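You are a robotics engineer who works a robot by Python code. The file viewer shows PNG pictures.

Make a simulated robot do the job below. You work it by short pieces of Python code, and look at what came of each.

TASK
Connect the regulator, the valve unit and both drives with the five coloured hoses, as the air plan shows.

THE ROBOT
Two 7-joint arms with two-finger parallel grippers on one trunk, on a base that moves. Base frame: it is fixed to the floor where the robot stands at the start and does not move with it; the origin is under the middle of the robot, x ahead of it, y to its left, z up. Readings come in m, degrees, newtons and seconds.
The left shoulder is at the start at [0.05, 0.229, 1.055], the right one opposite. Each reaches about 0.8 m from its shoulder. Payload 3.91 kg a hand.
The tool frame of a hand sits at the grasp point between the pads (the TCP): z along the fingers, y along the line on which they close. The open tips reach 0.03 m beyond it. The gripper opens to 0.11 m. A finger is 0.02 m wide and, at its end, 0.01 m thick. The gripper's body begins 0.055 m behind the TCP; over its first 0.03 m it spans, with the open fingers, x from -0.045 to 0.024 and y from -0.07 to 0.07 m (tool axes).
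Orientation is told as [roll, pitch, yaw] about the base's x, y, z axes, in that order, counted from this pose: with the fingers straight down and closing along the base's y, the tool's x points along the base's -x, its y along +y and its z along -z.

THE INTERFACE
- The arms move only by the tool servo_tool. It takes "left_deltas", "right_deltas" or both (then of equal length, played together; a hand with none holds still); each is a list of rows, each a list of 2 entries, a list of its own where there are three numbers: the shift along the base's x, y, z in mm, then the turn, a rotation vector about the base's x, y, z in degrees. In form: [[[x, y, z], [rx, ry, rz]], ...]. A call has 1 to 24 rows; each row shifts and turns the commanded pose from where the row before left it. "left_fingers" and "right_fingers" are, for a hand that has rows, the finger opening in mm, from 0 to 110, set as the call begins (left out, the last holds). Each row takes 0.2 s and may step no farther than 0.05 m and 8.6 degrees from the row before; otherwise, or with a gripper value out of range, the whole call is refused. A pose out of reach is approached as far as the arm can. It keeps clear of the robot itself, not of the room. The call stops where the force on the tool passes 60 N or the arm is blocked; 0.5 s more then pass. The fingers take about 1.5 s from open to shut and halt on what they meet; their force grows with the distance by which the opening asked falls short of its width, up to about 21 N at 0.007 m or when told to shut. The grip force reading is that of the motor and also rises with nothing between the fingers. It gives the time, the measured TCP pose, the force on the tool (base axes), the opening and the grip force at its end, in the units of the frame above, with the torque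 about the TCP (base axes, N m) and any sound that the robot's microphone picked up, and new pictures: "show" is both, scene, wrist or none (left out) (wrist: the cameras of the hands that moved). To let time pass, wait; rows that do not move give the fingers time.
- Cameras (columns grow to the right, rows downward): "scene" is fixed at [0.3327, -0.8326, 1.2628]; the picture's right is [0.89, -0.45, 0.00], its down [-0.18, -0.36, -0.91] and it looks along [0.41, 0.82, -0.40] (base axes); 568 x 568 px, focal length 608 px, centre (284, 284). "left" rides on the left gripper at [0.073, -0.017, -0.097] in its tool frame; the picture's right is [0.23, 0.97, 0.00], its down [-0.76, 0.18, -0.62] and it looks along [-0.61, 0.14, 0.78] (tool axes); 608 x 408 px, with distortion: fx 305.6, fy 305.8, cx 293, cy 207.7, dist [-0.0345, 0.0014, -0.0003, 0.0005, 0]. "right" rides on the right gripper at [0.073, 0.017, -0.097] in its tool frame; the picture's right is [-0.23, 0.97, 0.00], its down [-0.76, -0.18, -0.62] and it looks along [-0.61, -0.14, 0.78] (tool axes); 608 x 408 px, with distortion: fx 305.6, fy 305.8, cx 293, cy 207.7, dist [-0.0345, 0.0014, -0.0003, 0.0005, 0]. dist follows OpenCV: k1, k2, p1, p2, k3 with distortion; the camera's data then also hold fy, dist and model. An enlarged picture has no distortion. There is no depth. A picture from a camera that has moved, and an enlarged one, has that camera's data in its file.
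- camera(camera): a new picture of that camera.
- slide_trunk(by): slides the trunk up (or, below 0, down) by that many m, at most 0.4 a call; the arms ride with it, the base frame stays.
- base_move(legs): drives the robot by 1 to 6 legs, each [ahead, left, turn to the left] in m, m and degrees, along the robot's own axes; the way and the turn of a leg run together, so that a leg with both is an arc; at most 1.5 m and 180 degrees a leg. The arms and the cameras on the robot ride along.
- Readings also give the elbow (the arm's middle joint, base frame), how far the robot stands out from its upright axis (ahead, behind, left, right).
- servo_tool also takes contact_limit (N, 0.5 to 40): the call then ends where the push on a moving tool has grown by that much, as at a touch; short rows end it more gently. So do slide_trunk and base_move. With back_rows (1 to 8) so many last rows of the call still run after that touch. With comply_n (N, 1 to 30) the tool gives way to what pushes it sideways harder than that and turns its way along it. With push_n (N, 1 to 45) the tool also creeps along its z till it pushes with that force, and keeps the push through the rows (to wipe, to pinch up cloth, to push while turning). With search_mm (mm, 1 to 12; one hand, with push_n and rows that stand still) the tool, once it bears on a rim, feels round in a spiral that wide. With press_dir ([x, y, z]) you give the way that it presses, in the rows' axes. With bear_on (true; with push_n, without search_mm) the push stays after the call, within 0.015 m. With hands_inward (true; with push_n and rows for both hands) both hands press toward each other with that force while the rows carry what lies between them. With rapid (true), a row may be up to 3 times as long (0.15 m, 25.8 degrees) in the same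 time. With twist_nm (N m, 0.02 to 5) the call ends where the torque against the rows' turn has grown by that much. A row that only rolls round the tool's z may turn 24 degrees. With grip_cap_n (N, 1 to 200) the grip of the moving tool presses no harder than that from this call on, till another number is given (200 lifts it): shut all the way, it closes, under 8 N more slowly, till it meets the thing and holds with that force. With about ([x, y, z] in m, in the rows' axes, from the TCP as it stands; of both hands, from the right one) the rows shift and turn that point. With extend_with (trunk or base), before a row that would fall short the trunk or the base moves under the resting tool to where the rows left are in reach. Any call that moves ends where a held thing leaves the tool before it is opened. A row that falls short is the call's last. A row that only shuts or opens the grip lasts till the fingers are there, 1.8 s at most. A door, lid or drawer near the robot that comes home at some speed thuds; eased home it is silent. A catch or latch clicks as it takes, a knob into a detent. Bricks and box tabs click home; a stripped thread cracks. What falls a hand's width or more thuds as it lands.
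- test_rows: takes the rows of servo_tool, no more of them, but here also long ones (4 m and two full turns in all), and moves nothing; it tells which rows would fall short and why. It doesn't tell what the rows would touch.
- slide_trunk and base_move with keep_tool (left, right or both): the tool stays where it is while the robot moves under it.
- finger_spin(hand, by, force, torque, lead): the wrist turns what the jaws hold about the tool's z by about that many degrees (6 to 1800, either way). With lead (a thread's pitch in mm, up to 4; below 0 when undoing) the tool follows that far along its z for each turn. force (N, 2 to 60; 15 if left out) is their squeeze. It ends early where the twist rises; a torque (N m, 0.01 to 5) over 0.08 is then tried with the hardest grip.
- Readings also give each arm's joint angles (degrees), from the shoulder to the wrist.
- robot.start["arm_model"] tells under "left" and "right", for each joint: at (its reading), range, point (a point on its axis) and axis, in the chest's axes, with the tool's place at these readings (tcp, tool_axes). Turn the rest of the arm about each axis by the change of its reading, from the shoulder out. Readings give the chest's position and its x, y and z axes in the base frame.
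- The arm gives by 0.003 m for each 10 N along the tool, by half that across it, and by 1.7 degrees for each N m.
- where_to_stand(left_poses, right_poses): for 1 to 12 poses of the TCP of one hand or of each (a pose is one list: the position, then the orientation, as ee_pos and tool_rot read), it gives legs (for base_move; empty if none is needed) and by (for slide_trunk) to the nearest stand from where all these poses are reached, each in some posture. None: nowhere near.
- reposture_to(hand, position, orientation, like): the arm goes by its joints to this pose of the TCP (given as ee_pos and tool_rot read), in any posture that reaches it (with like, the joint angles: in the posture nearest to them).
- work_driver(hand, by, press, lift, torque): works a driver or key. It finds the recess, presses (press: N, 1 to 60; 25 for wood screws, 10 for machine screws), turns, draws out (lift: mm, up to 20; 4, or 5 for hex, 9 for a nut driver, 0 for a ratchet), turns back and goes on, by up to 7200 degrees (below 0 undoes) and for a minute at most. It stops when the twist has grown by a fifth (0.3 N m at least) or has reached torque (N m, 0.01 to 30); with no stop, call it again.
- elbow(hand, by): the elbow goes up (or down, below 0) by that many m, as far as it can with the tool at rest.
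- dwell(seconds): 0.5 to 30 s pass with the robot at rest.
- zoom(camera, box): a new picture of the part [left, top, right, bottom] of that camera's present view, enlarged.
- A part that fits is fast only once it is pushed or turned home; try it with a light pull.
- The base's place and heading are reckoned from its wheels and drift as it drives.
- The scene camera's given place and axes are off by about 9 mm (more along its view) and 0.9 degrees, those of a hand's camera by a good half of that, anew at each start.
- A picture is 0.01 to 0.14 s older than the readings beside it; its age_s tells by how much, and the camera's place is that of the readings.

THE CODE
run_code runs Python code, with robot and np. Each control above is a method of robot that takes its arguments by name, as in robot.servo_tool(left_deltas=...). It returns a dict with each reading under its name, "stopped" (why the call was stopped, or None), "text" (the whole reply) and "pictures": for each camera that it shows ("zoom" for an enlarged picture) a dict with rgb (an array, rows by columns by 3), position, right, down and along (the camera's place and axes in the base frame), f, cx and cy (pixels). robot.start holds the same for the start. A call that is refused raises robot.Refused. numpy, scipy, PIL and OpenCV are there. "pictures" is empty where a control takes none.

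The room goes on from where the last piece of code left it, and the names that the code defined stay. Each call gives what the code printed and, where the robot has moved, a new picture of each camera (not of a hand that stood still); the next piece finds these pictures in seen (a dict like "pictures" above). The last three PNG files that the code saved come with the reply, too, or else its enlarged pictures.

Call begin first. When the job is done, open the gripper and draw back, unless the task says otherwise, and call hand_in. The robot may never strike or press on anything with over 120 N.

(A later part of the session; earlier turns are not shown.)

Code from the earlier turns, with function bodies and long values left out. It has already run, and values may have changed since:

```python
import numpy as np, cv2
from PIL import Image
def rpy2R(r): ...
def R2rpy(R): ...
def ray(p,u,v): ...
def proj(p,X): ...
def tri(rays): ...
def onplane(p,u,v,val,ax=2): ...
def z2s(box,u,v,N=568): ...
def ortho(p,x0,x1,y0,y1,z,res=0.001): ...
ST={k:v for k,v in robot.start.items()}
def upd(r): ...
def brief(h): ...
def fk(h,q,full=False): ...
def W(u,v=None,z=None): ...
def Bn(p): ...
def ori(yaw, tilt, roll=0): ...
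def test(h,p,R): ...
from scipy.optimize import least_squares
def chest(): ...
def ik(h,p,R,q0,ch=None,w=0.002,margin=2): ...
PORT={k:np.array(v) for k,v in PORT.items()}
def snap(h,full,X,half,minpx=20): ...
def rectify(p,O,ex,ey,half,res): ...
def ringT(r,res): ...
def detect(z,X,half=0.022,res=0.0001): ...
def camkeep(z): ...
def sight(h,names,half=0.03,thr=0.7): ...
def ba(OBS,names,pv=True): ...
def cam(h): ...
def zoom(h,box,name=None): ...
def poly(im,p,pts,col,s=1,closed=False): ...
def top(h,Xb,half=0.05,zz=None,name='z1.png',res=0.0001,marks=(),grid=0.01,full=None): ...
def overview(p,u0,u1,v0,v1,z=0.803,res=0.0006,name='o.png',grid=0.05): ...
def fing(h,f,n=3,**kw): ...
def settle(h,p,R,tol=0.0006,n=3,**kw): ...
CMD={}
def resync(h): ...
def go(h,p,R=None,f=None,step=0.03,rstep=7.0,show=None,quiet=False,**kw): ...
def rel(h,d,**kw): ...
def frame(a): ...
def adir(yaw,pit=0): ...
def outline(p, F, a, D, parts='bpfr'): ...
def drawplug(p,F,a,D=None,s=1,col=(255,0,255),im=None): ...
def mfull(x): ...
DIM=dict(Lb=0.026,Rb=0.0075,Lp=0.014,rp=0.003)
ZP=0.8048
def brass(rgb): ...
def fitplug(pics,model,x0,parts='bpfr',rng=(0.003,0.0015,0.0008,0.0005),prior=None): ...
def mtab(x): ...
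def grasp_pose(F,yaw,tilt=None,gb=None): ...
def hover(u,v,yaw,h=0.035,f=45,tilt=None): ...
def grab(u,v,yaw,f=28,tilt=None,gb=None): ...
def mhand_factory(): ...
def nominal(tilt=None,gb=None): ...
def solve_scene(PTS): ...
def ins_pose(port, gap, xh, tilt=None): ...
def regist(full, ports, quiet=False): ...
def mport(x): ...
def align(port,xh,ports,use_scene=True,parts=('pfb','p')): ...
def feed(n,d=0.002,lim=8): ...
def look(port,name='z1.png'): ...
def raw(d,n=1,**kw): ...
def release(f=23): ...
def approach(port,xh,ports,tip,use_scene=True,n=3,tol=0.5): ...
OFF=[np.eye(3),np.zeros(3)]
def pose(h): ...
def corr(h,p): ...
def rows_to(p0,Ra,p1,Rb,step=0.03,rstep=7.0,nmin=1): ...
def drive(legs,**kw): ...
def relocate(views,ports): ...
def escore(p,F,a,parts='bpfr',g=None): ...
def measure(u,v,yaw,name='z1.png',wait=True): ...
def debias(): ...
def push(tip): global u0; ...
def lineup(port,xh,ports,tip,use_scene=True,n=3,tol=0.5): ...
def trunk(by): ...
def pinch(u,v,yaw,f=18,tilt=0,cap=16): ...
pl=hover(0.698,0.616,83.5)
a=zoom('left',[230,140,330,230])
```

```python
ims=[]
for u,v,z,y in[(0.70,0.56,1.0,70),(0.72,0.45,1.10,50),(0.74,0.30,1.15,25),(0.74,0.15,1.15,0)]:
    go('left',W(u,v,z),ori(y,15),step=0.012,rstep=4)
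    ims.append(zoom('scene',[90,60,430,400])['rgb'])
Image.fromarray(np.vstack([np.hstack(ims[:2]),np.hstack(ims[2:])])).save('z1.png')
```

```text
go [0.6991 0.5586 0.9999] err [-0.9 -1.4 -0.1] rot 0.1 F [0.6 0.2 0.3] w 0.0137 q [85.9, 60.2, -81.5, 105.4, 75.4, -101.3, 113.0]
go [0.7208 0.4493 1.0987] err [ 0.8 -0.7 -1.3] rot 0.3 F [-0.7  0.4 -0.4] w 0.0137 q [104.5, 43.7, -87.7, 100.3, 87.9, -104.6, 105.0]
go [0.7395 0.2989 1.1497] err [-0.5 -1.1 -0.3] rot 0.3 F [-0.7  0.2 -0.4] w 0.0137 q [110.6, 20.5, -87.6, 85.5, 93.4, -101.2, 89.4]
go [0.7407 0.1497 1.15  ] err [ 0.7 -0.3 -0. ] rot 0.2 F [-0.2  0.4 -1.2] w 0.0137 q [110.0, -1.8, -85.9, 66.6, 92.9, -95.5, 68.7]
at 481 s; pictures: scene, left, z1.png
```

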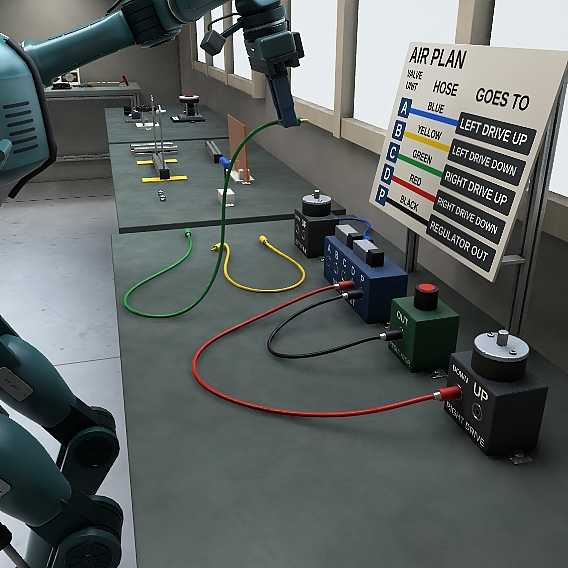

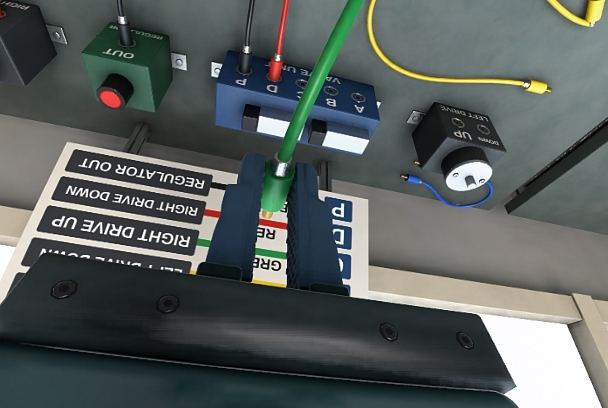

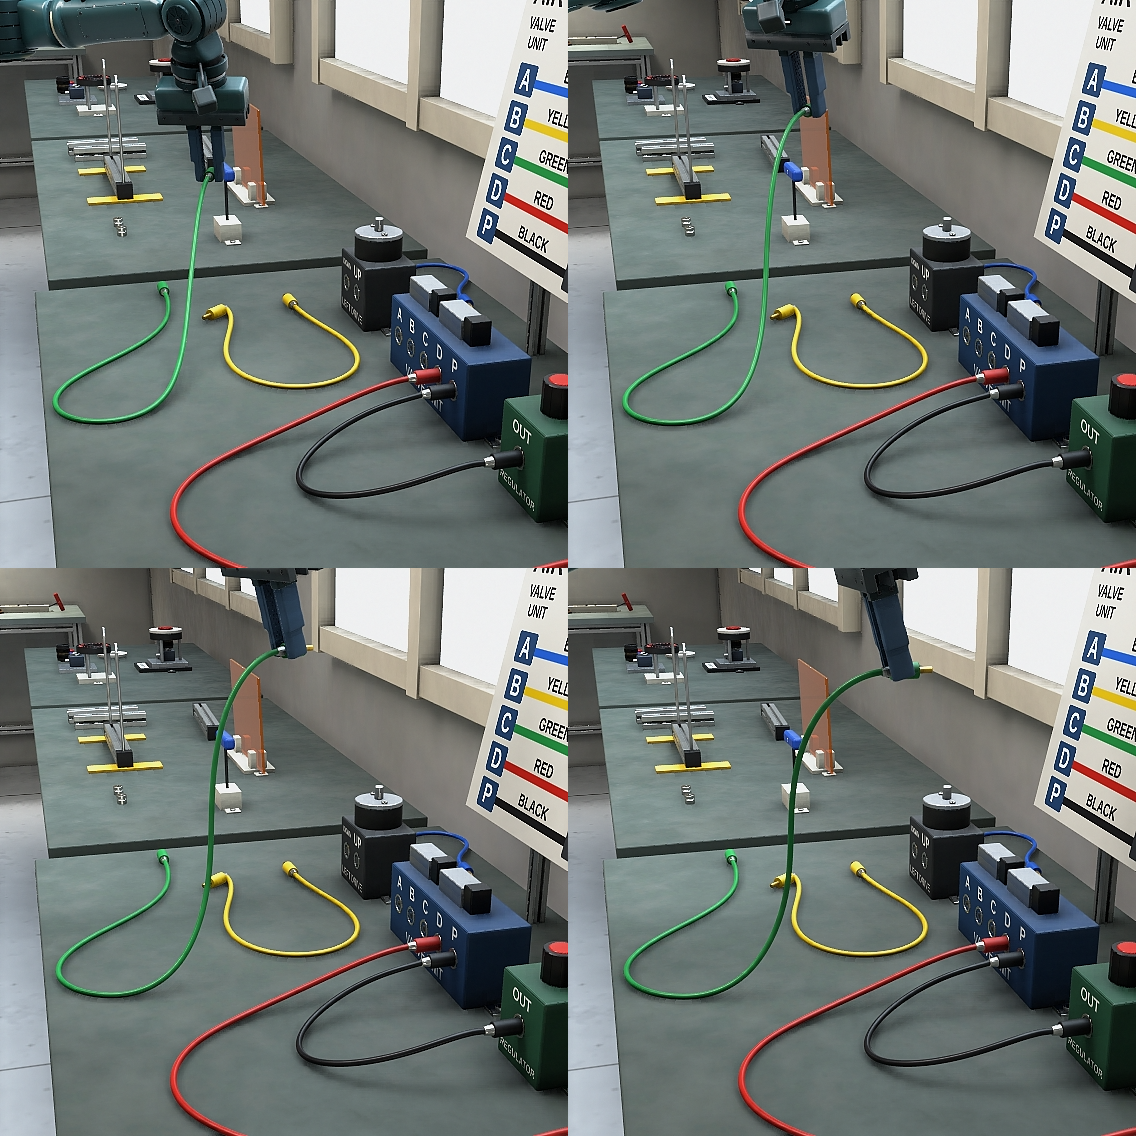

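```python
go('left',W(0.60,0.17,1.10),ori(-20,15),step=0.012,rstep=4)
drive([[0,-0.20,0]])
i1=zoom('scene',[60,100,460,500])['rgb']
p=pose('left')[0]; go('left',p+W(-0.02,0.03,-0.08),ori(-35,15),step=0.012,rstep=4)
drive([[0,-0.215,0]])
i2=zoom('scene',[60,100,460,500])['rgb']
Image.fromarray(np.hstack([i1,i2])).save('z1.png'); print(Bn(pose('left')[0]),ST['left_gripper_width'])
```

```text
go [0.6003 0.1694 1.0997] err [ 0.3 -0.6 -0.3] rot 0.3 F [ 0.2  0.1 -0.3] w 0.0137 q [106.0, 9.8, -82.8, 107.4, 93.2, -91.7, 78.6]
base [0.2343 0.0195] -11.0 None chest z 1.1658
go [0.5805 0.0032 1.0214] err [ 0.3 -0.3  1.5] rot 0.4 F [ 0.7  0.3 -0.5] w 0.0137 q [96.8, 17.5, -88.6, 119.8, 83.7, -84.1, 68.2]
base [ 0.2354 -0.19  ] -11.2 None chest z 1.1663
[ 0.5797 -0.2064  1.0191] 0.0137
at 493 s; pictures: scene, right, left, z1.png
```

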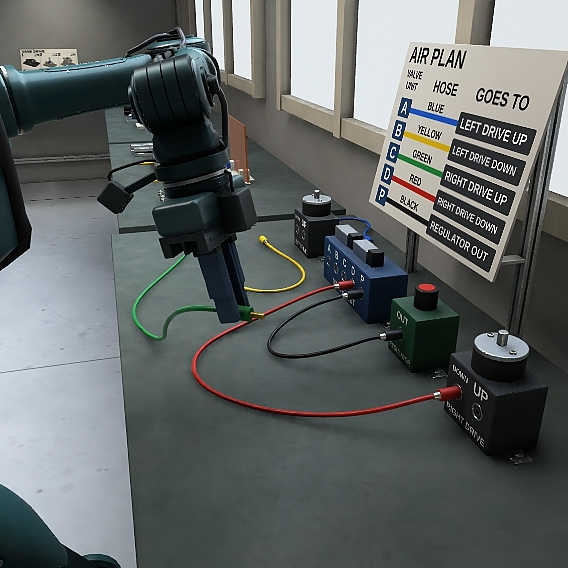

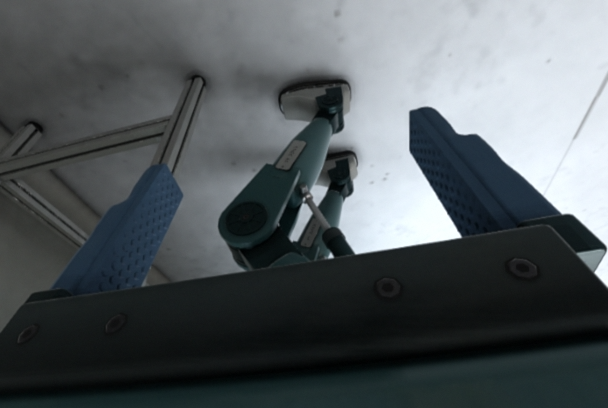

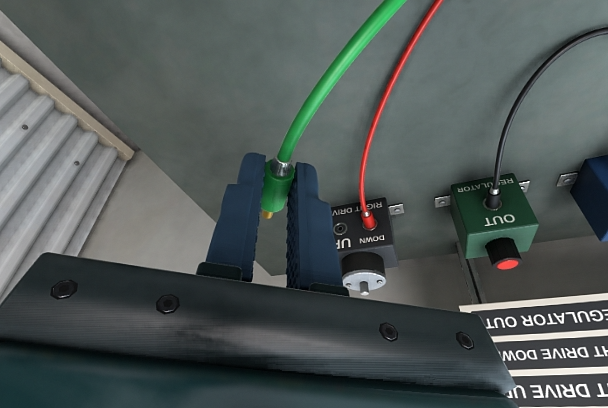

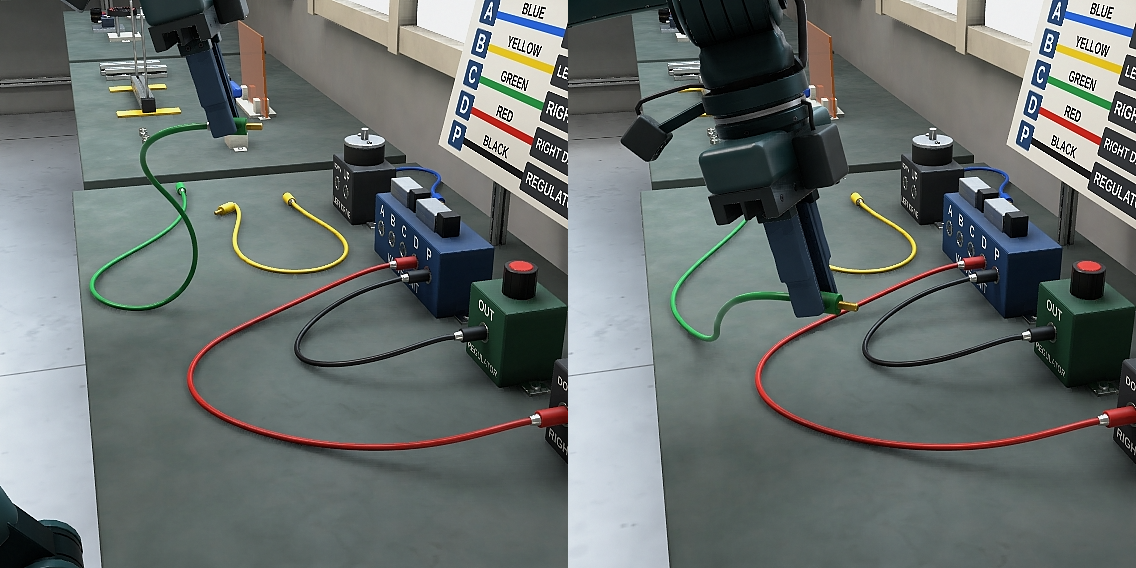

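```python
xh=nominal()
for u,v,z,y in[(0.56,-0.31,0.93,-55),(0.58,-0.38,0.885,-55),(0.68,-0.35,0.878,-20)]:
    go('left',W(u,v,z),ori(y,15),step=0.012,rstep=4)
P,R=ins_pose('RU',0.06,xh); go('left',P,R,step=0.012,rstep=4)
upd(robot.dwell(seconds=0.5))
o=sight('left',['RU','RD'],thr=0.8); print({k:((s['Y']-PORT[k])*1e3).round(1).tolist() for k,s in o.items()})
F,a,_=mhand_factory()(xh)
zs=snap('scene',cam('scene'),F+0.015*a,0.05); Image.fromarray(drawplug(zs,F,a)).save('z1.png')
```

```text
go [ 0.561  -0.3074  0.9312] err [1.  2.6 1.2] rot 0.2 F [-0.3  0.1  0.1] w 0.0137 q [86.9, 0.0, -96.9, 105.4, 73.4, -74.7, 52.8]
go [ 0.5787 -0.3771  0.8868] err [-1.3  2.9  1.8] rot 0.2 F [ 0.6  0.7 -0.1] w 0.0137 q [81.8, -12.6, -100.4, 85.5, 71.8, -70.3, 47.0]
go [ 0.6788 -0.3477  0.8792] err [-1.2  2.3  1.2] rot 0.3 F [-0.4  0.7  0.3] w 0.0137 q [79.9, -12.0, -98.7, 70.0, 69.2, -73.9, 66.3]
go [ 0.7807 -0.2488  0.8692] err [0.5 2.5 0.5] rot 0.4 F [-0.5  0.7 -0.1] w 0.0137 q [79.1, -3.0, -96.9, 60.6, 69.5, -73.2, 68.5]
{'RU': [0.0, 7.1, 0.3]}
at 504 s; pictures: scene, left, z1.png
```

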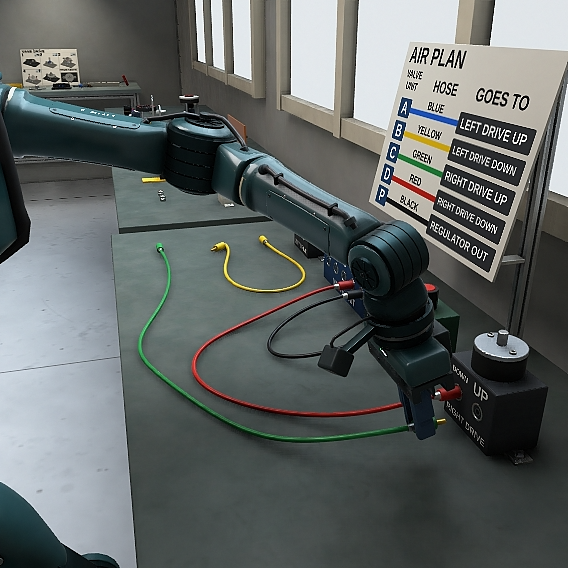

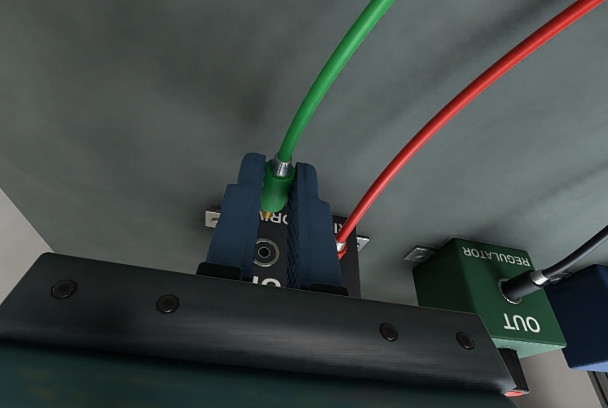

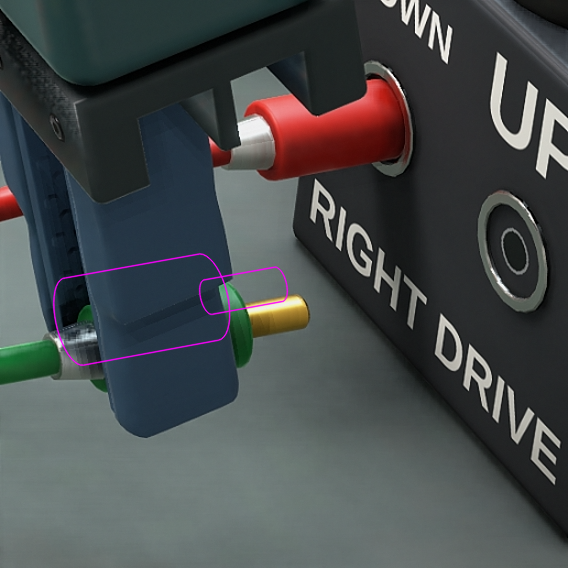

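```python
def shiftmap(d):
    OFF[1]=OFF[1]+d; CMD['left']=(CMD['left'][0]+d,CMD['left'][1])
s=o['RU']; d1=W(s['Y'])-s['o']; d1/=np.linalg.norm(d1)
o2,d2=ray(zs,303,312); T=F+a*DIM['Lp']
sol=least_squares(lambda x:np.r_[np.cross(W(PORT['RU'])-s['o']-x*1e-3,d1)*1e3,np.cross(T+x*1e-3-o2,d2)*1e3*0.7,x[2]*0.5],np.zeros(3)); print(Bn(sol.x),sol.fun.round(1))
shiftmap(sol.x*1e-3); debias()
P,R=ins_pose('RU',0.04,xh); go('left',P,R,step=0.008,contact_limit=5)
P,R=ins_pose('RU',0.028,xh); go('left',P,R,step=0.008,contact_limit=5)
tip,xs,xn=align('RU',xh,['RU'],parts=('pf','p'))
```

```text
[ 0.6748 -7.1537 -0.6098] [-0.1 -0.  -0.1 -0.2  0.1 -0.1 -0.3]
go [ 0.7985 -0.2502  0.8691] err [-1.7  1.   0.3] rot 0.2 F [ 1.1  0.6 -0.7] w 0.0137 q [78.8, -4.1, -96.0, 55.1, 70.2, -72.4, 63.9]
go [ 0.8114 -0.2505  0.87  ] err [-0.8  0.7  1.2] rot 0.3 F [-0.5  0.6  0.4] w 0.0137 q [78.6, -6.0, -95.3, 50.2, 70.8, -71.9, 60.7]
regist ['RU'] [-0.52 -0.94 -0.95] res 0.01
fit 0.046 tip-port mm [-14.62  -0.59   0.88] yaw,pitch [-0.3 -0.2] in hand [-17.2  -0.5  31.9  15.   -0.5]
at 507 s; pictures: scene, left, z1.png
```

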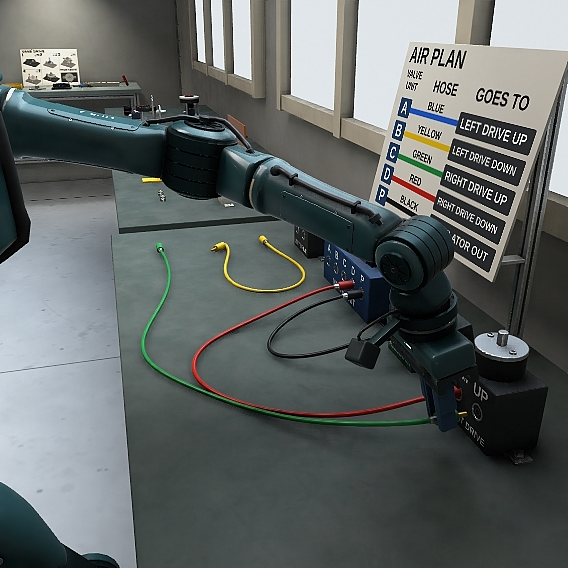

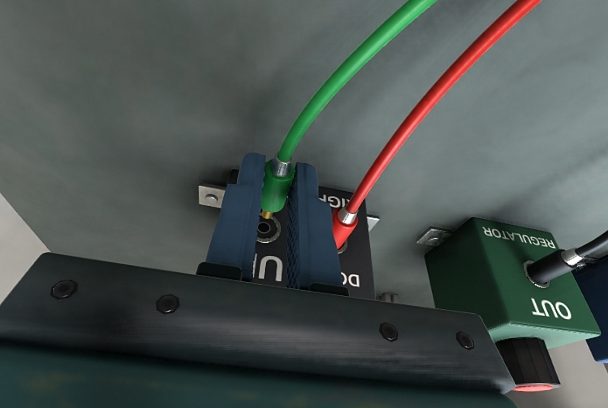

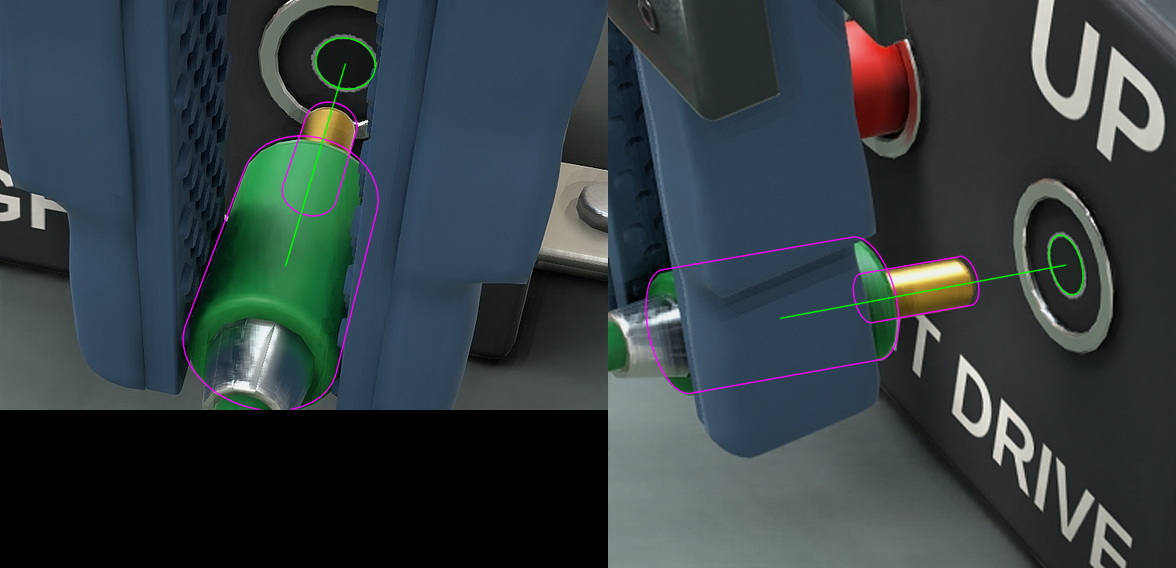

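```python
rel('left',[0.001,0.0005,-0.0008],step=0.002,quiet=True)
tip,xs,xn=align('RU',xh,['RU'],parts=('pf','p'))
if np.hypot(tip[1],tip[2])<0.9:
    ok=push(tip)
    if ok: release(22)
    look('RU','z2.png')
```

```text
regist ['RU'] [-0.18 -0.81 -0.38] res 0.01
fit 0.046 tip-port mm [-13.4    0.06  -0.21] yaw,pitch [-0.6 -0.5] in hand [-17.5   0.2  32.9  15.3  -0.8]
push -1.6:[0, 0, -1] -0.1:[0, 0, -1] 2.0:[0, 1, -1] 3.6:[-3, 1, -1] 5.6:[-4, 1, 0] 6.9:[-4, 1, 0] 9.2:[-8, 1, 2] 9.4:[-12, 2, 3] 9.8:[-14, 2, 3] 13.1:[-12, 3, 1]['heard: snap'] 13.3:[-11, 1, 1] 13.6:[-14, 4, 3] 13.8:[-16, 4, 2]
pull 13.4:[-5, 0, 0] 13.4:[-3, 0, -1] 13.3:[-1, 0, -1] 13.4:[3, -2, -1] 13.3:[5, -3, -1] 13.7:[-10, 0, 1] 13.5:[-3, 0, 1] HELD
go [ 0.7917 -0.2501  0.9368] err [-1.7 -0.8 -0.9] rot 0.2 F [0.3 0.4 0.6] w 0.0215 q [85.2, -1.5, -92.8, 62.4, 73.2, -79.0, 66.2]
at 532 s; pictures: scene, left, z1.png, z2.png
```

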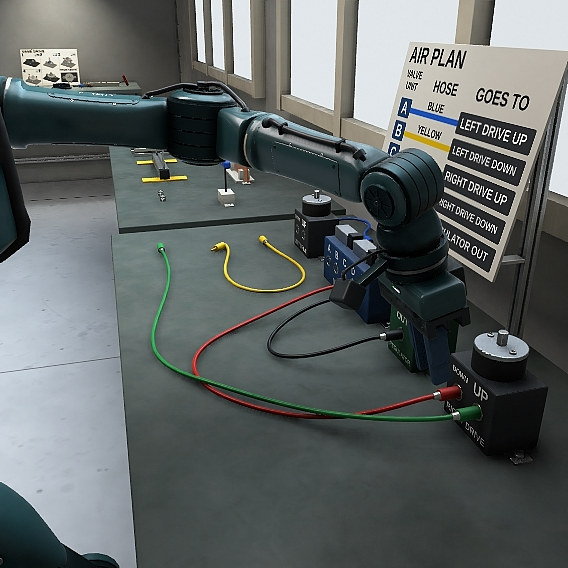

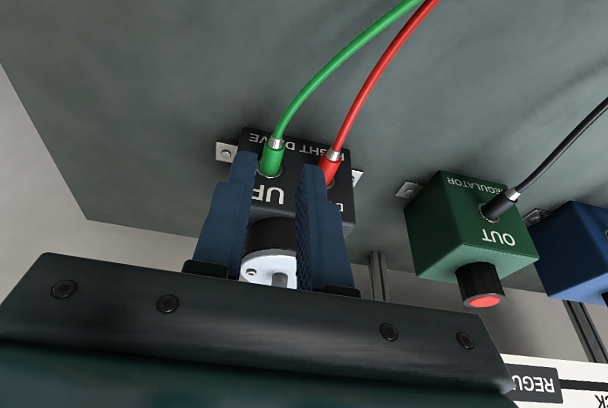

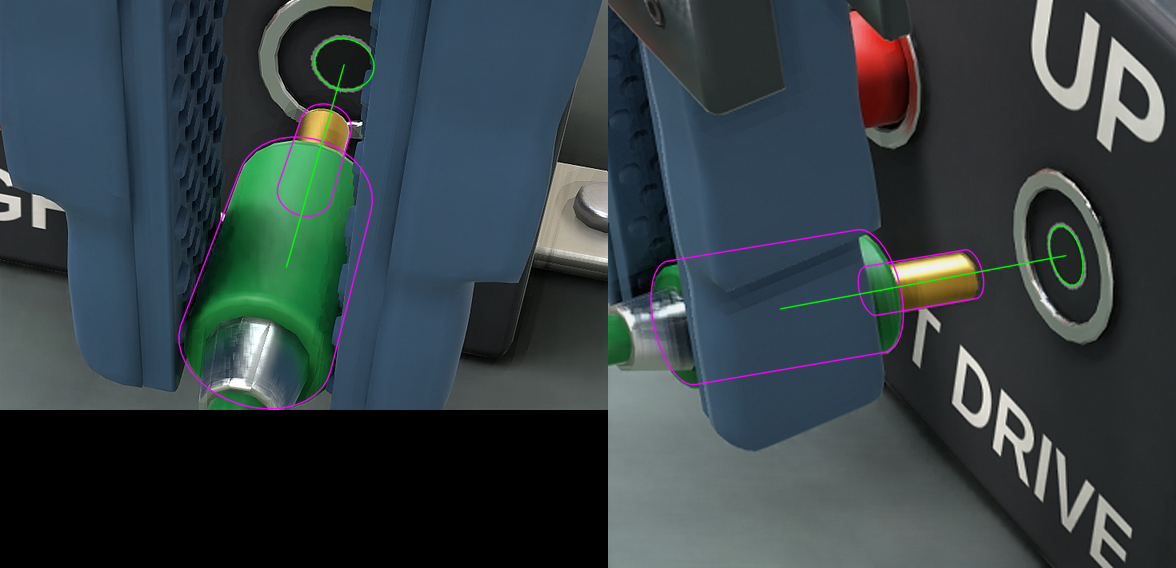

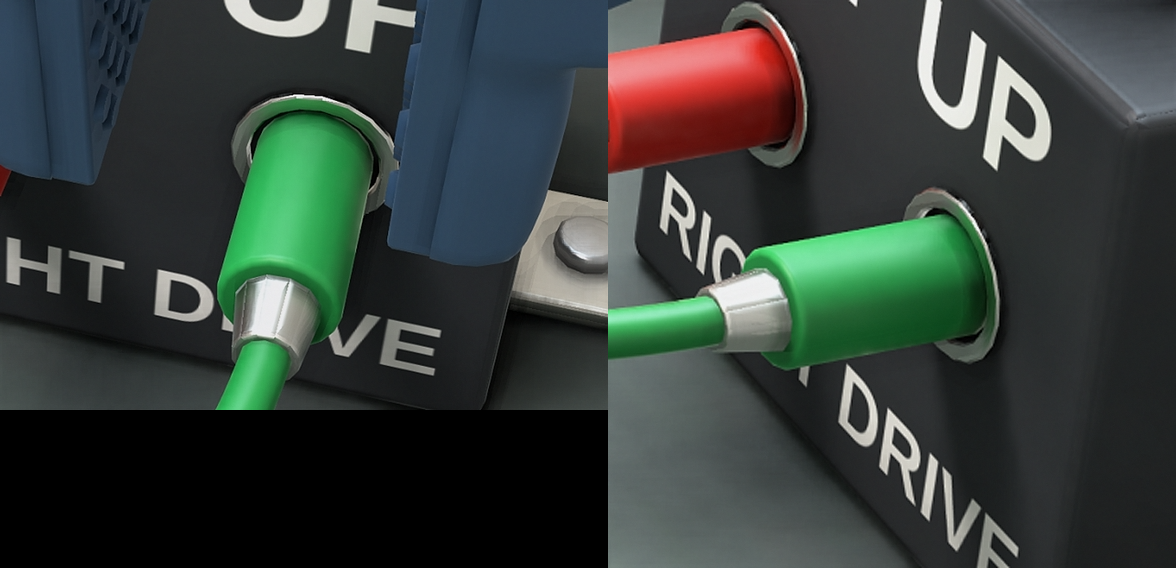

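```python
go('left',W(0.66,-0.02,1.02),ori(0,15))
drive([[0,0.32,0]])
relocate([(0.77,0.22,0.93,0,20),(0.76,0.43,0.93,0,20),(0.75,0.33,0.95,15,20),(0.76,0.34,0.93,-20,20)],['C','B','A','LU','LD'])
scn=cam('scene'); g=Bn(onplane(scn,159.5,246,ZP)); print(g)
go('left',W(0.60,0.50,0.92),ori(80,5),f=90); debias()
_=overview(cam('left'),0.50,0.74,0.42,0.66,z=ZP,res=0.0003,grid=0.02)
```

```text
go [ 0.6602 -0.0202  1.0196] err [ 0.2 -0.2 -0.4] rot 0.4 F [0.3 0.1 0.2] w 0.0215 q [92.2, 49.4, -87.4, 122.3, 79.1, -88.2, 72.9]
base [0.2345 0.1231] -11.4 None chest z 1.178
{'C': [-8.5, 0.5], 'B': [-8.6, 0.6], 'A': [-8.7, 0.7], 'LU': [-9.6, 1.1], 'LD': [-10.0, 1.1]}
{'A': [-7.2, -0.8], 'LU': [-8.0, -0.4], 'LD': [-8.3, -0.2]}
{'C': [-10.0, -1.2], 'B': [-9.9, -1.0], 'LU': [-9.6, -0.4], 'LD': [-9.7, -0.2]}
{'B': [-8.5, -0.1], 'A': [-8.4, -0.2], 'LD': [-8.8, -0.1]}
shift [-0.56  8.67  0.42  0.11] rms 0.47
[0.5626 0.5441 0.8048]
go [0.6005 0.4979 0.9176] err [ 0.5 -2.1 -2.4] rot 0.3 F [0.1 0.9 0.2] w 0.0898 q [69.3, 79.8, -81.0, 120.0, 76.6, -84.7, 121.4]
at 552 s; pictures: scene, right, left, o.png
```

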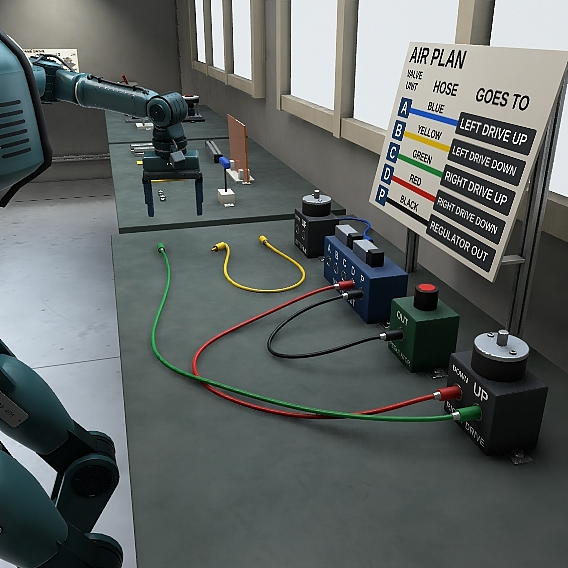

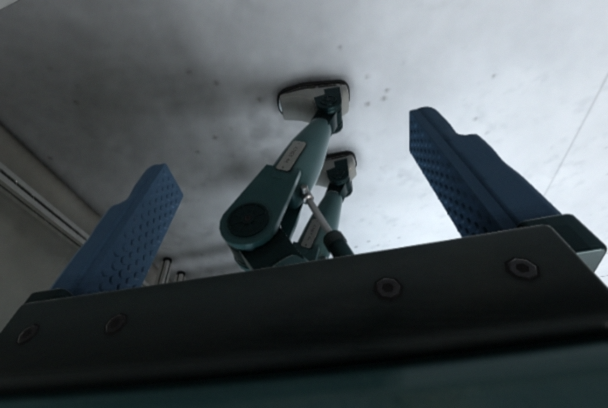

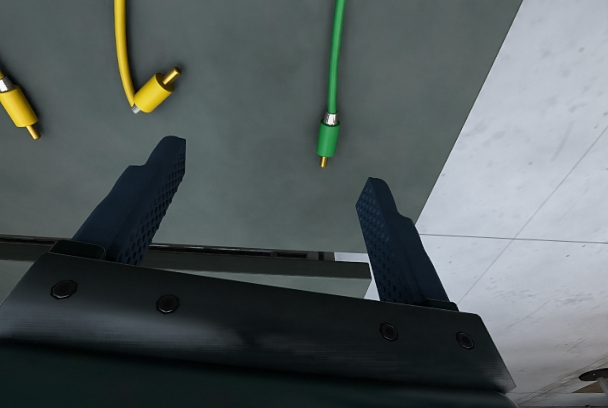

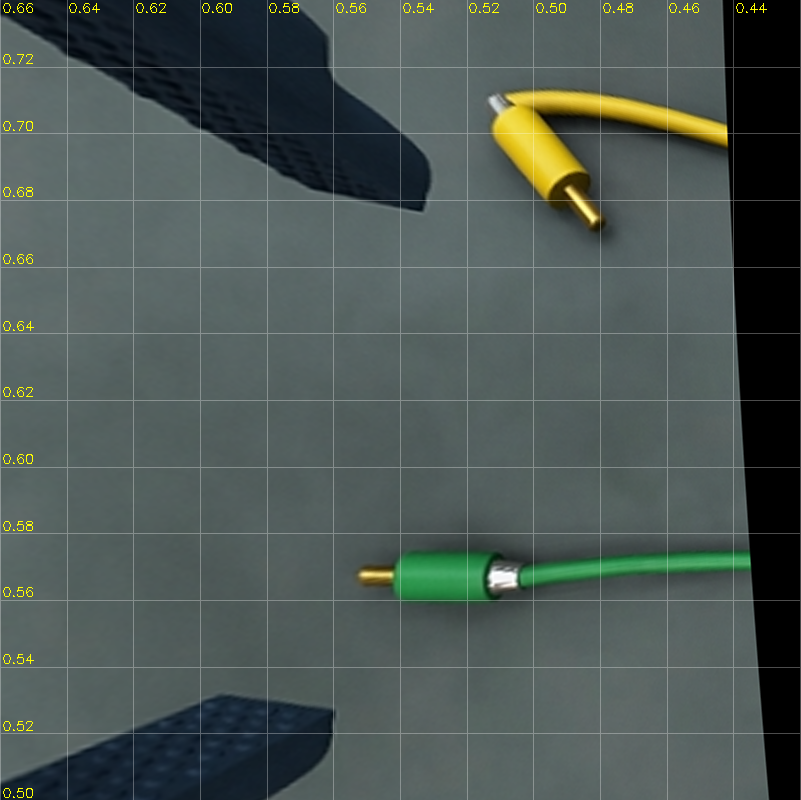

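```python
pl=hover(0.567,0.538,89)
debias()
grab(*pl,f=26)
rel('left',[0,0,0.05],step=0.01)
xh=nominal()
for u,v,z,y in[(0.62,0.46,0.95,65),(0.70,0.33,0.96,35),(0.77,0.21,0.93,5)]:
    go('left',W(u,v,z),ori(y,15),step=0.012,rstep=4)
```

```text
go [0.5666 0.5134 0.8667] err [ 0.1 -0.8 -0.4] rot 0.2 F [-0.3  0.8  0.1] w 0.0458 q [61.0, 79.9, -83.9, 124.1, 62.4, -85.3, 137.4]
plug [566.2 537.1  89.5] score 8.3 0.073
go [0.5654 0.513  0.8324] err [-0.6 -0.3  0.3] rot 0.3 F [ 0.1 -0.7 -0.6] w 0.0255 q [57.1, 77.5, -85.9, 120.9, 58.5, -81.2, 139.1]
left pos [0.653  0.3878 0.8324] rot [0.1, -14.9, 78.2] F [-0.2, -0.4, 0.4] T [0.0, -0.01, 0.05] w 0.0139 g 20.7 q [57.1, 77.5, -85.9, 120.8, 58.5, -81.2, 139.2] stop None
go [0.5658 0.5132 0.8817] err [-0.3 -0.1 -0.4] rot 0.1 F [-0.1 -0.2  0.1] w 0.0139 q [61.1, 80.7, -81.4, 125.3, 64.3, -87.5, 137.2]
go [0.6196 0.4615 0.9495] err [-0.4  1.5 -0.5] rot 0.4 F [ 0.1 -0.4 -0.2] w 0.0139 q [71.9, 70.7, -77.6, 124.4, 69.4, -96.8, 117.7]
go [0.7003 0.3305 0.9609] err [0.3 0.5 0.9] rot 0.1 F [0.  0.4 0.2] w 0.0139 q [79.0, 45.5, -80.6, 111.2, 68.5, -96.6, 98.5]
go [0.7708 0.2085 0.9305] err [ 0.8 -1.5  0.5] rot 0.4 F [-0.  -0.3 -1. ] w 0.0139 q [77.8, 24.0, -83.7, 88.7, 64.5, -85.8, 69.7]
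at 568 s; pictures: scene, left, z1.png
```

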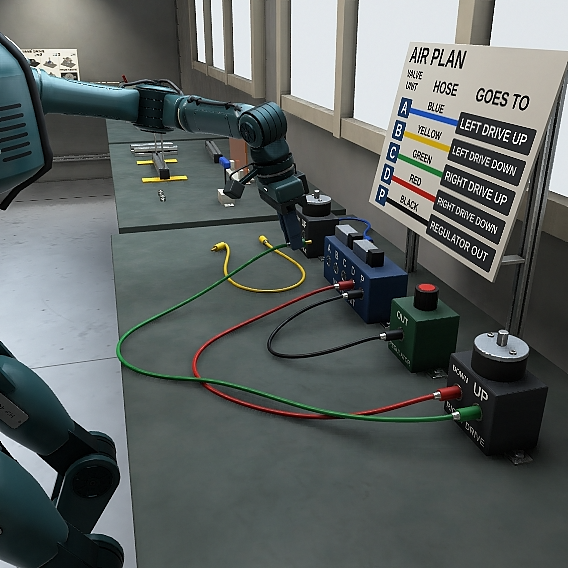

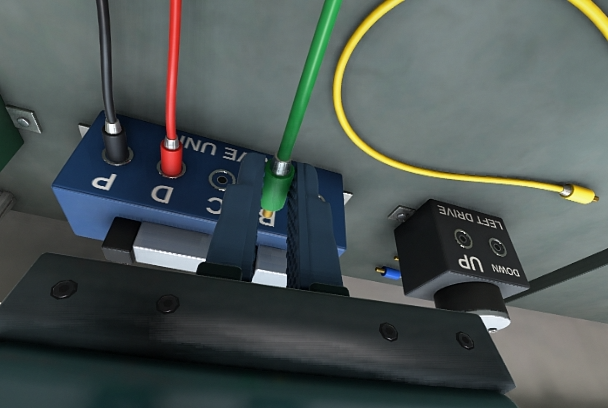

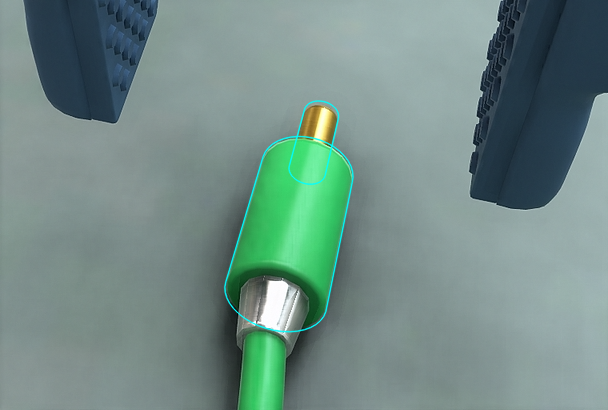

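```python
P,R=ins_pose('C',0.03,xh); go('left',P+[0,0,0.035],R,step=0.012)
debias()
go('left',P,R,step=0.008,contact_limit=5)
P,R=ins_pose('C',0.025,xh); go('left',P,R,step=0.008,contact_limit=5)
tip,xs,xn=align('C',xh,['C','B','A','LU'],parts=('pf','p'))
```

```text
go [0.8103 0.1836 0.904 ] err [ 2.1  1.5 -0.5] rot 0.4 F [-0.2 -0.4 -0.4] w 0.0139 q [77.8, 16.0, -85.8, 74.0, 65.5, -80.0, 59.8]
go [0.8096 0.1812 0.8715] err [ 1.4 -0.9  2. ] rot 0.4 F [ 0.1 -0.3 -0.4] w 0.0139 q [74.6, 15.3, -86.9, 72.0, 63.1, -76.7, 59.2]
go [0.8135 0.1825 0.8703] err [0.3 0.3 0.8] rot 0.3 F [ 0.6  0.5 -1.1] w 0.0139 q [74.6, 14.8, -86.7, 70.5, 63.3, -76.5, 58.3]
regist ['A', 'LU'] [ 0.1  -0.11 -0.06] res 0.08
fit 0.062 tip-port mm [-10.59  -0.99   0.51] yaw,pitch [-0.  -0.2] in hand [-16.4  -0.9  32.9  15.2  -0. ]
at 573 s; pictures: scene, left, z1.png
```

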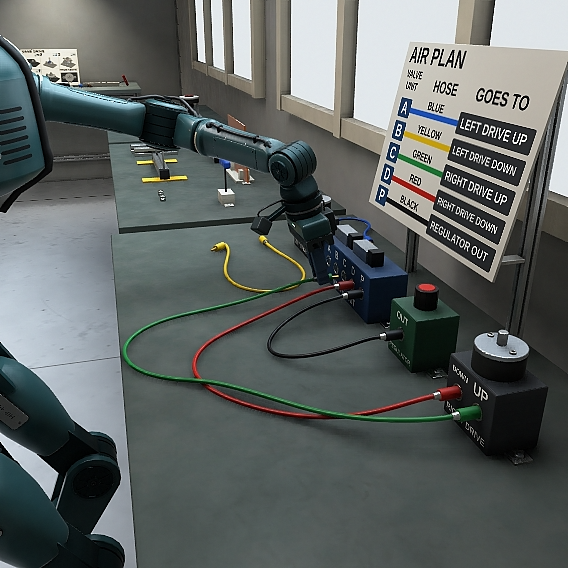

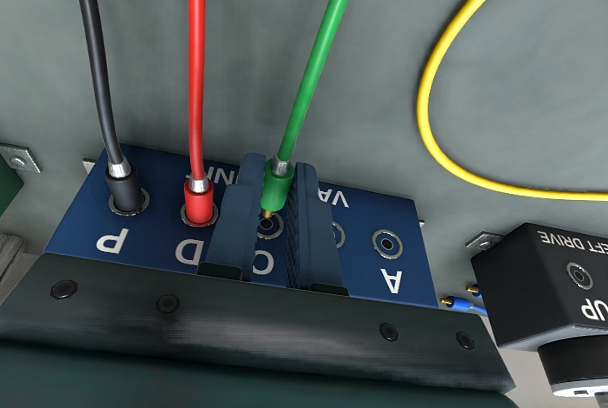

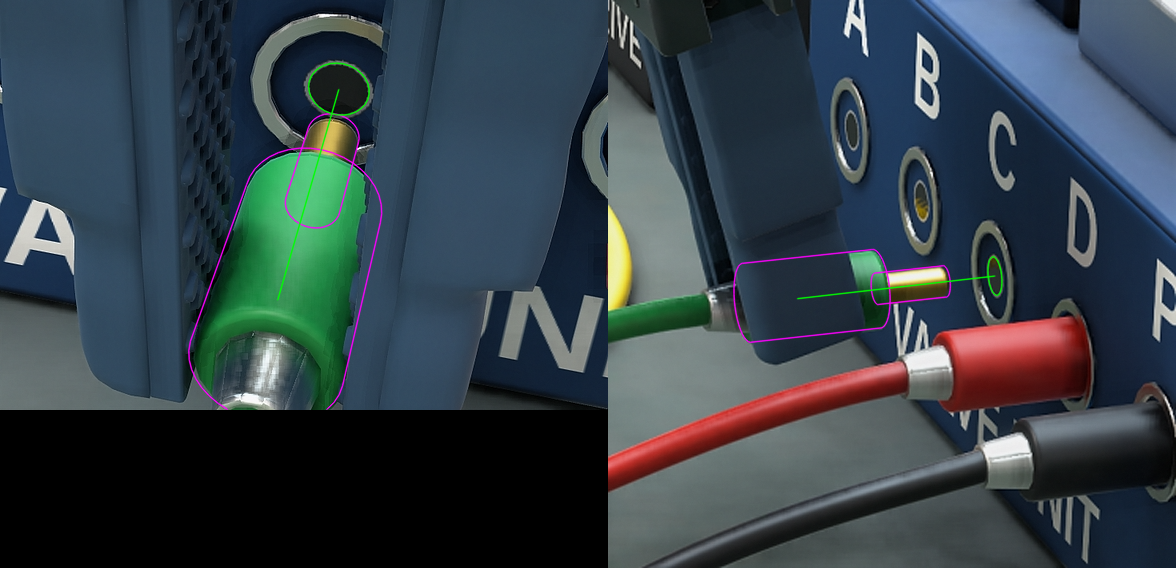

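```python
tip=lineup('C',xh,['C','B','A','LU'],tip)
if np.hypot(tip[1],tip[2])<0.8:
    ok=push(tip)
    if ok: release(22)
    look('C','z2.png')
```

```text
regist ['C', 'A', 'LU'] [ 0.77  0.06 -0.1 ] res 0.01
fit 0.048 tip-port mm [-10.34  -0.1   -0.55] yaw,pitch [-0.1 -0.4] in hand [-15.4  -0.3  33.   15.4  -0.2]
regist ['A', 'LU'] [-0.13  1.27  0.29] res 0.08
fit 0.075 tip-port mm [-10.41  -0.45   0.66] yaw,pitch [-0.4 -0.5] in hand [-15.8  -1.2  33.1  15.5  -0.4]
regist ['A', 'LU'] [-0.67  0.86  1.03] res 0.16
fit 0.062 tip-port mm [-10.33  -0.05  -0.73] yaw,pitch [0.  0.2] in hand [-16.8  -2.   34.5  14.8   0. ]
push -0.7:[0, 0, 0] 0.1:[0, 0, 1] 2.8:[-2, -2, 1] 3.6:[-3, -2, 1] 5.5:[-5, -2, 1] 7.8:[-4, -2, 1] 9.1:[-7, -1, 3] 9.3:[-10, 0, 3] 10.7:[-12, -1, 3] 13.5:[-10, -2, 4]['heard: snap'] 14.4:[-11, -1, 5] 14.6:[-13, 0, 4] 14.8:[-17, 0, 5]
pull 14.5:[-3, -3, 2] 14.5:[-2, -1, 0] 14.5:[0, -4, 0] 14.4:[1, -4, -1] 14.2:[4, -3, -1] 14.5:[-9, -1, 3] 14.4:[0, -3, 0] HELD
go [0.7909 0.1826 0.9388] err [-0.1 -1.4 -0.8] rot 0.0 F [-0.2  1.1  0. ] w 0.0218 q [80.2, 18.7, -84.4, 81.1, 67.2, -84.0, 62.5]
at 601 s; pictures: scene, left, z1.png, z2.png
```

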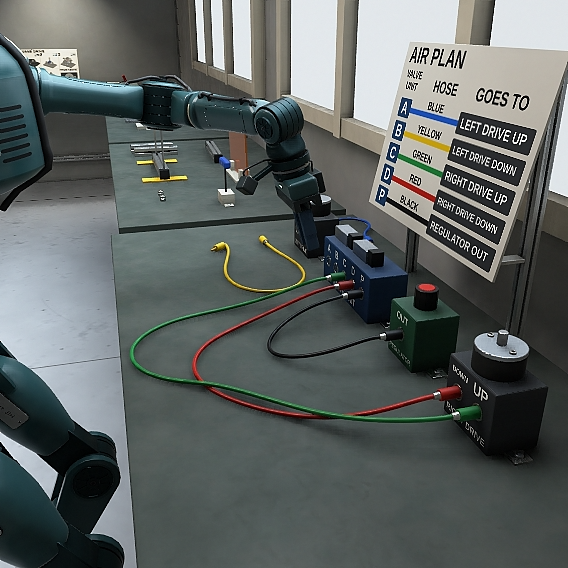

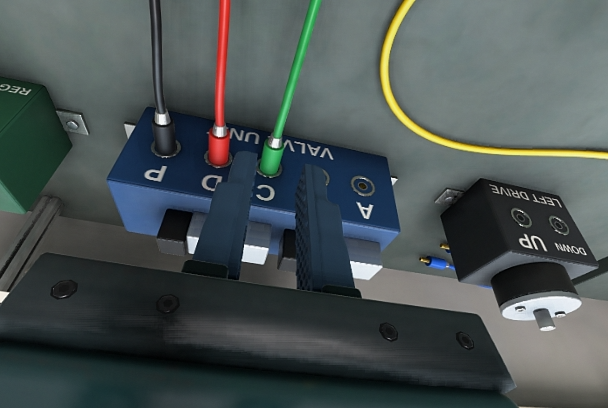

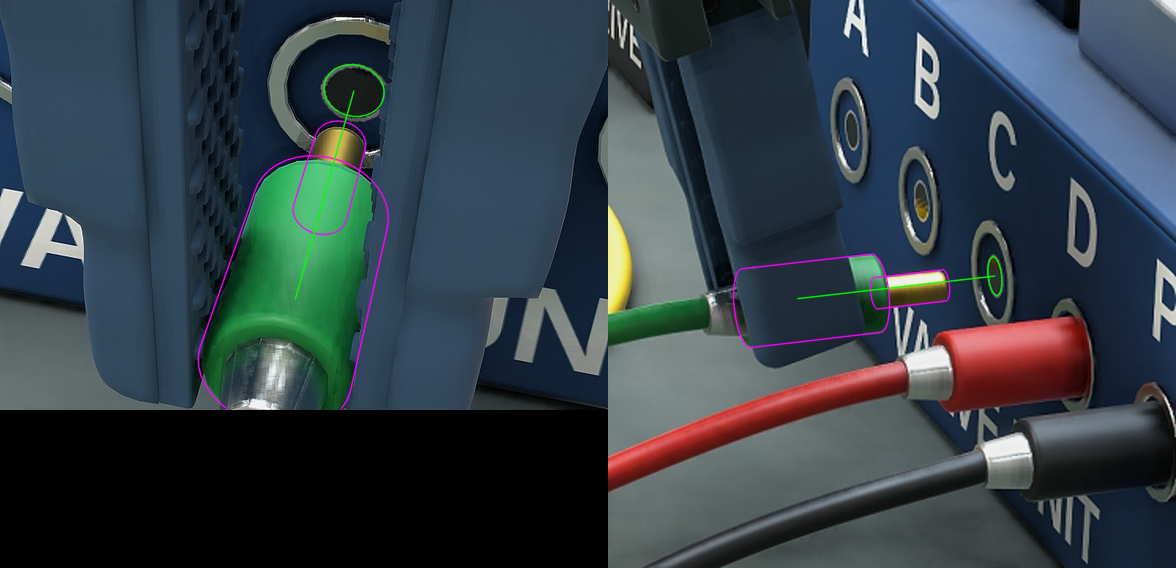

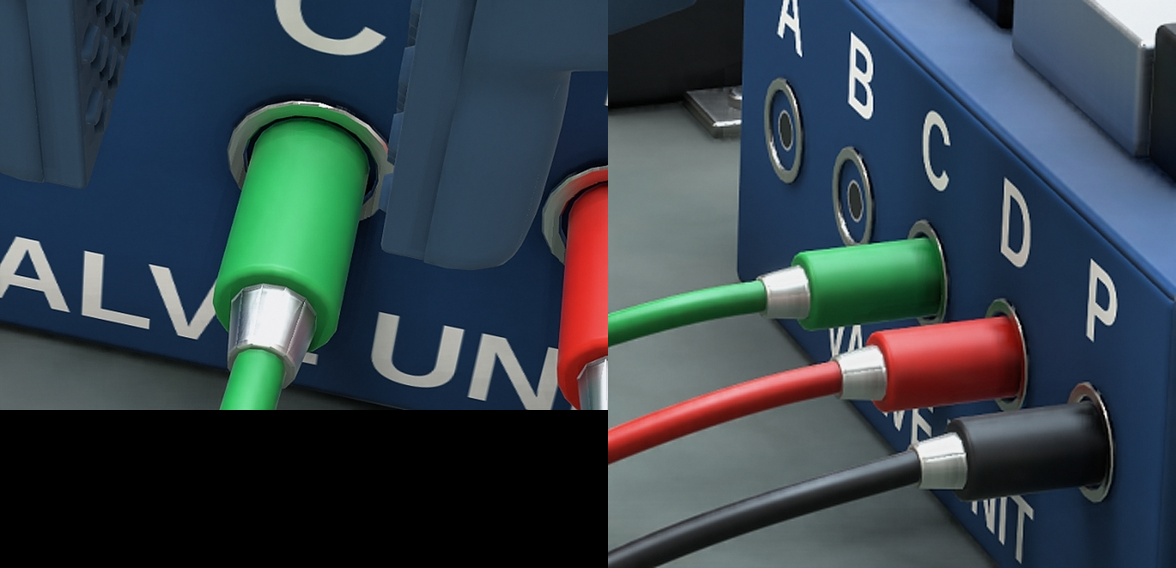

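```python
go('left',W(0.74,0.46,0.93),ori(10,15),f=100)
go('left',W(0.73,0.49,0.89),ori(10,10),f=100); debias()
a=snap('left',cam('left'),W(0.70,0.50,ZP),0.035); b=snap('scene',cam('scene'),W(0.70,0.50,ZP),0.035,minpx=20)
Image.fromarray(a['rgb'][::-1,::-1]).save('z1.png'); Image.fromarray(b['rgb']).save('z2.png')
```

```text
go [0.7408 0.4605 0.9284] err [ 0.8  0.5 -1.6] rot 0.4 F [ 0.3 -1.3  0.2] w 0.0999 q [73.9, 62.3, -80.6, 101.1, 70.4, -76.6, 50.4]
go [0.7303 0.49   0.8887] err [ 0.3 -0.  -1.3] rot 0.2 F [-0.6 -0.3  0.1] w 0.0999 q [70.1, 63.5, -81.5, 95.8, 73.1, -74.3, 44.3]
at 605 s; pictures: scene, left, z1.png, z2.png
```

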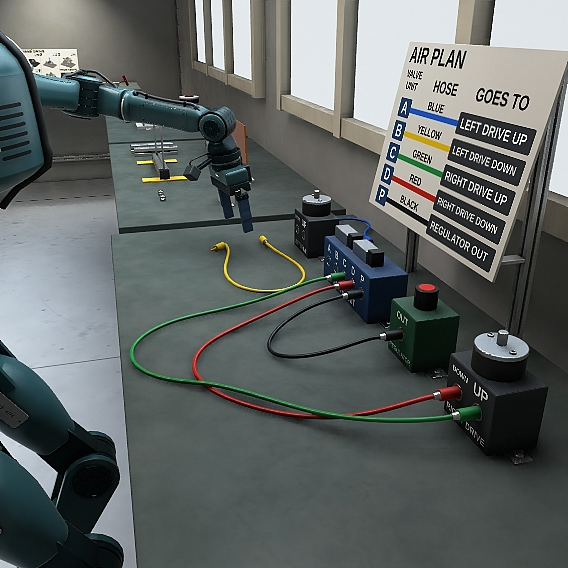

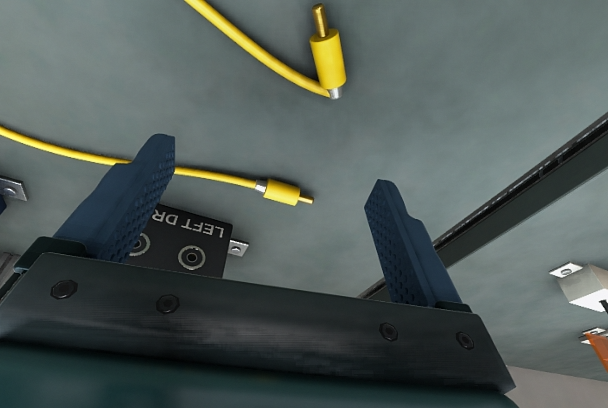

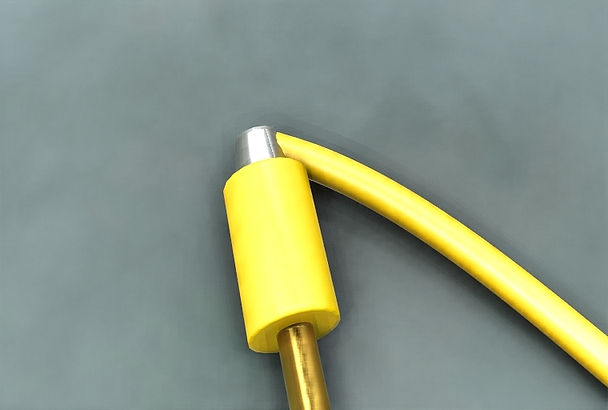

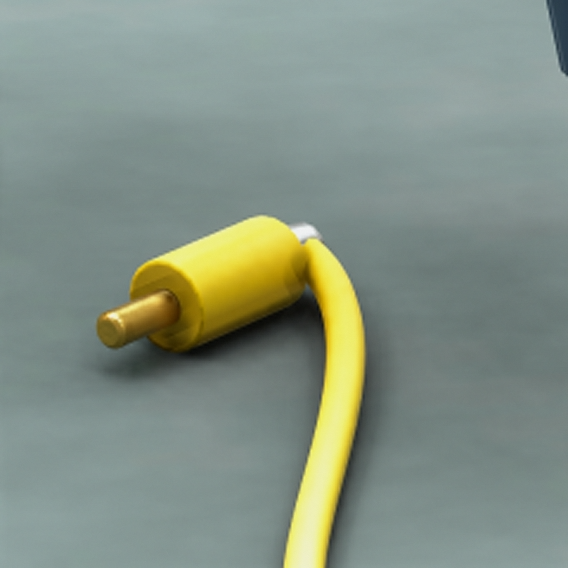

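```python
go('left',W(0.745,0.26,0.90),ori(0,0),f=60); debias()
im,_=top('left',np.array([0.745,0.25,0.8002]),half=0.05,res=0.0002,grid=0.02)
```

```text
go [0.7432 0.2603 0.8998] err [-1.8  0.3 -0.2] rot 0.4 F [-0.3 -0.1 -0.3] w 0.06 q [76.1, 30.2, -84.1, 86.0, 78.3, -88.1, 55.8]
at 607 s; pictures: scene, left, z1.png
```

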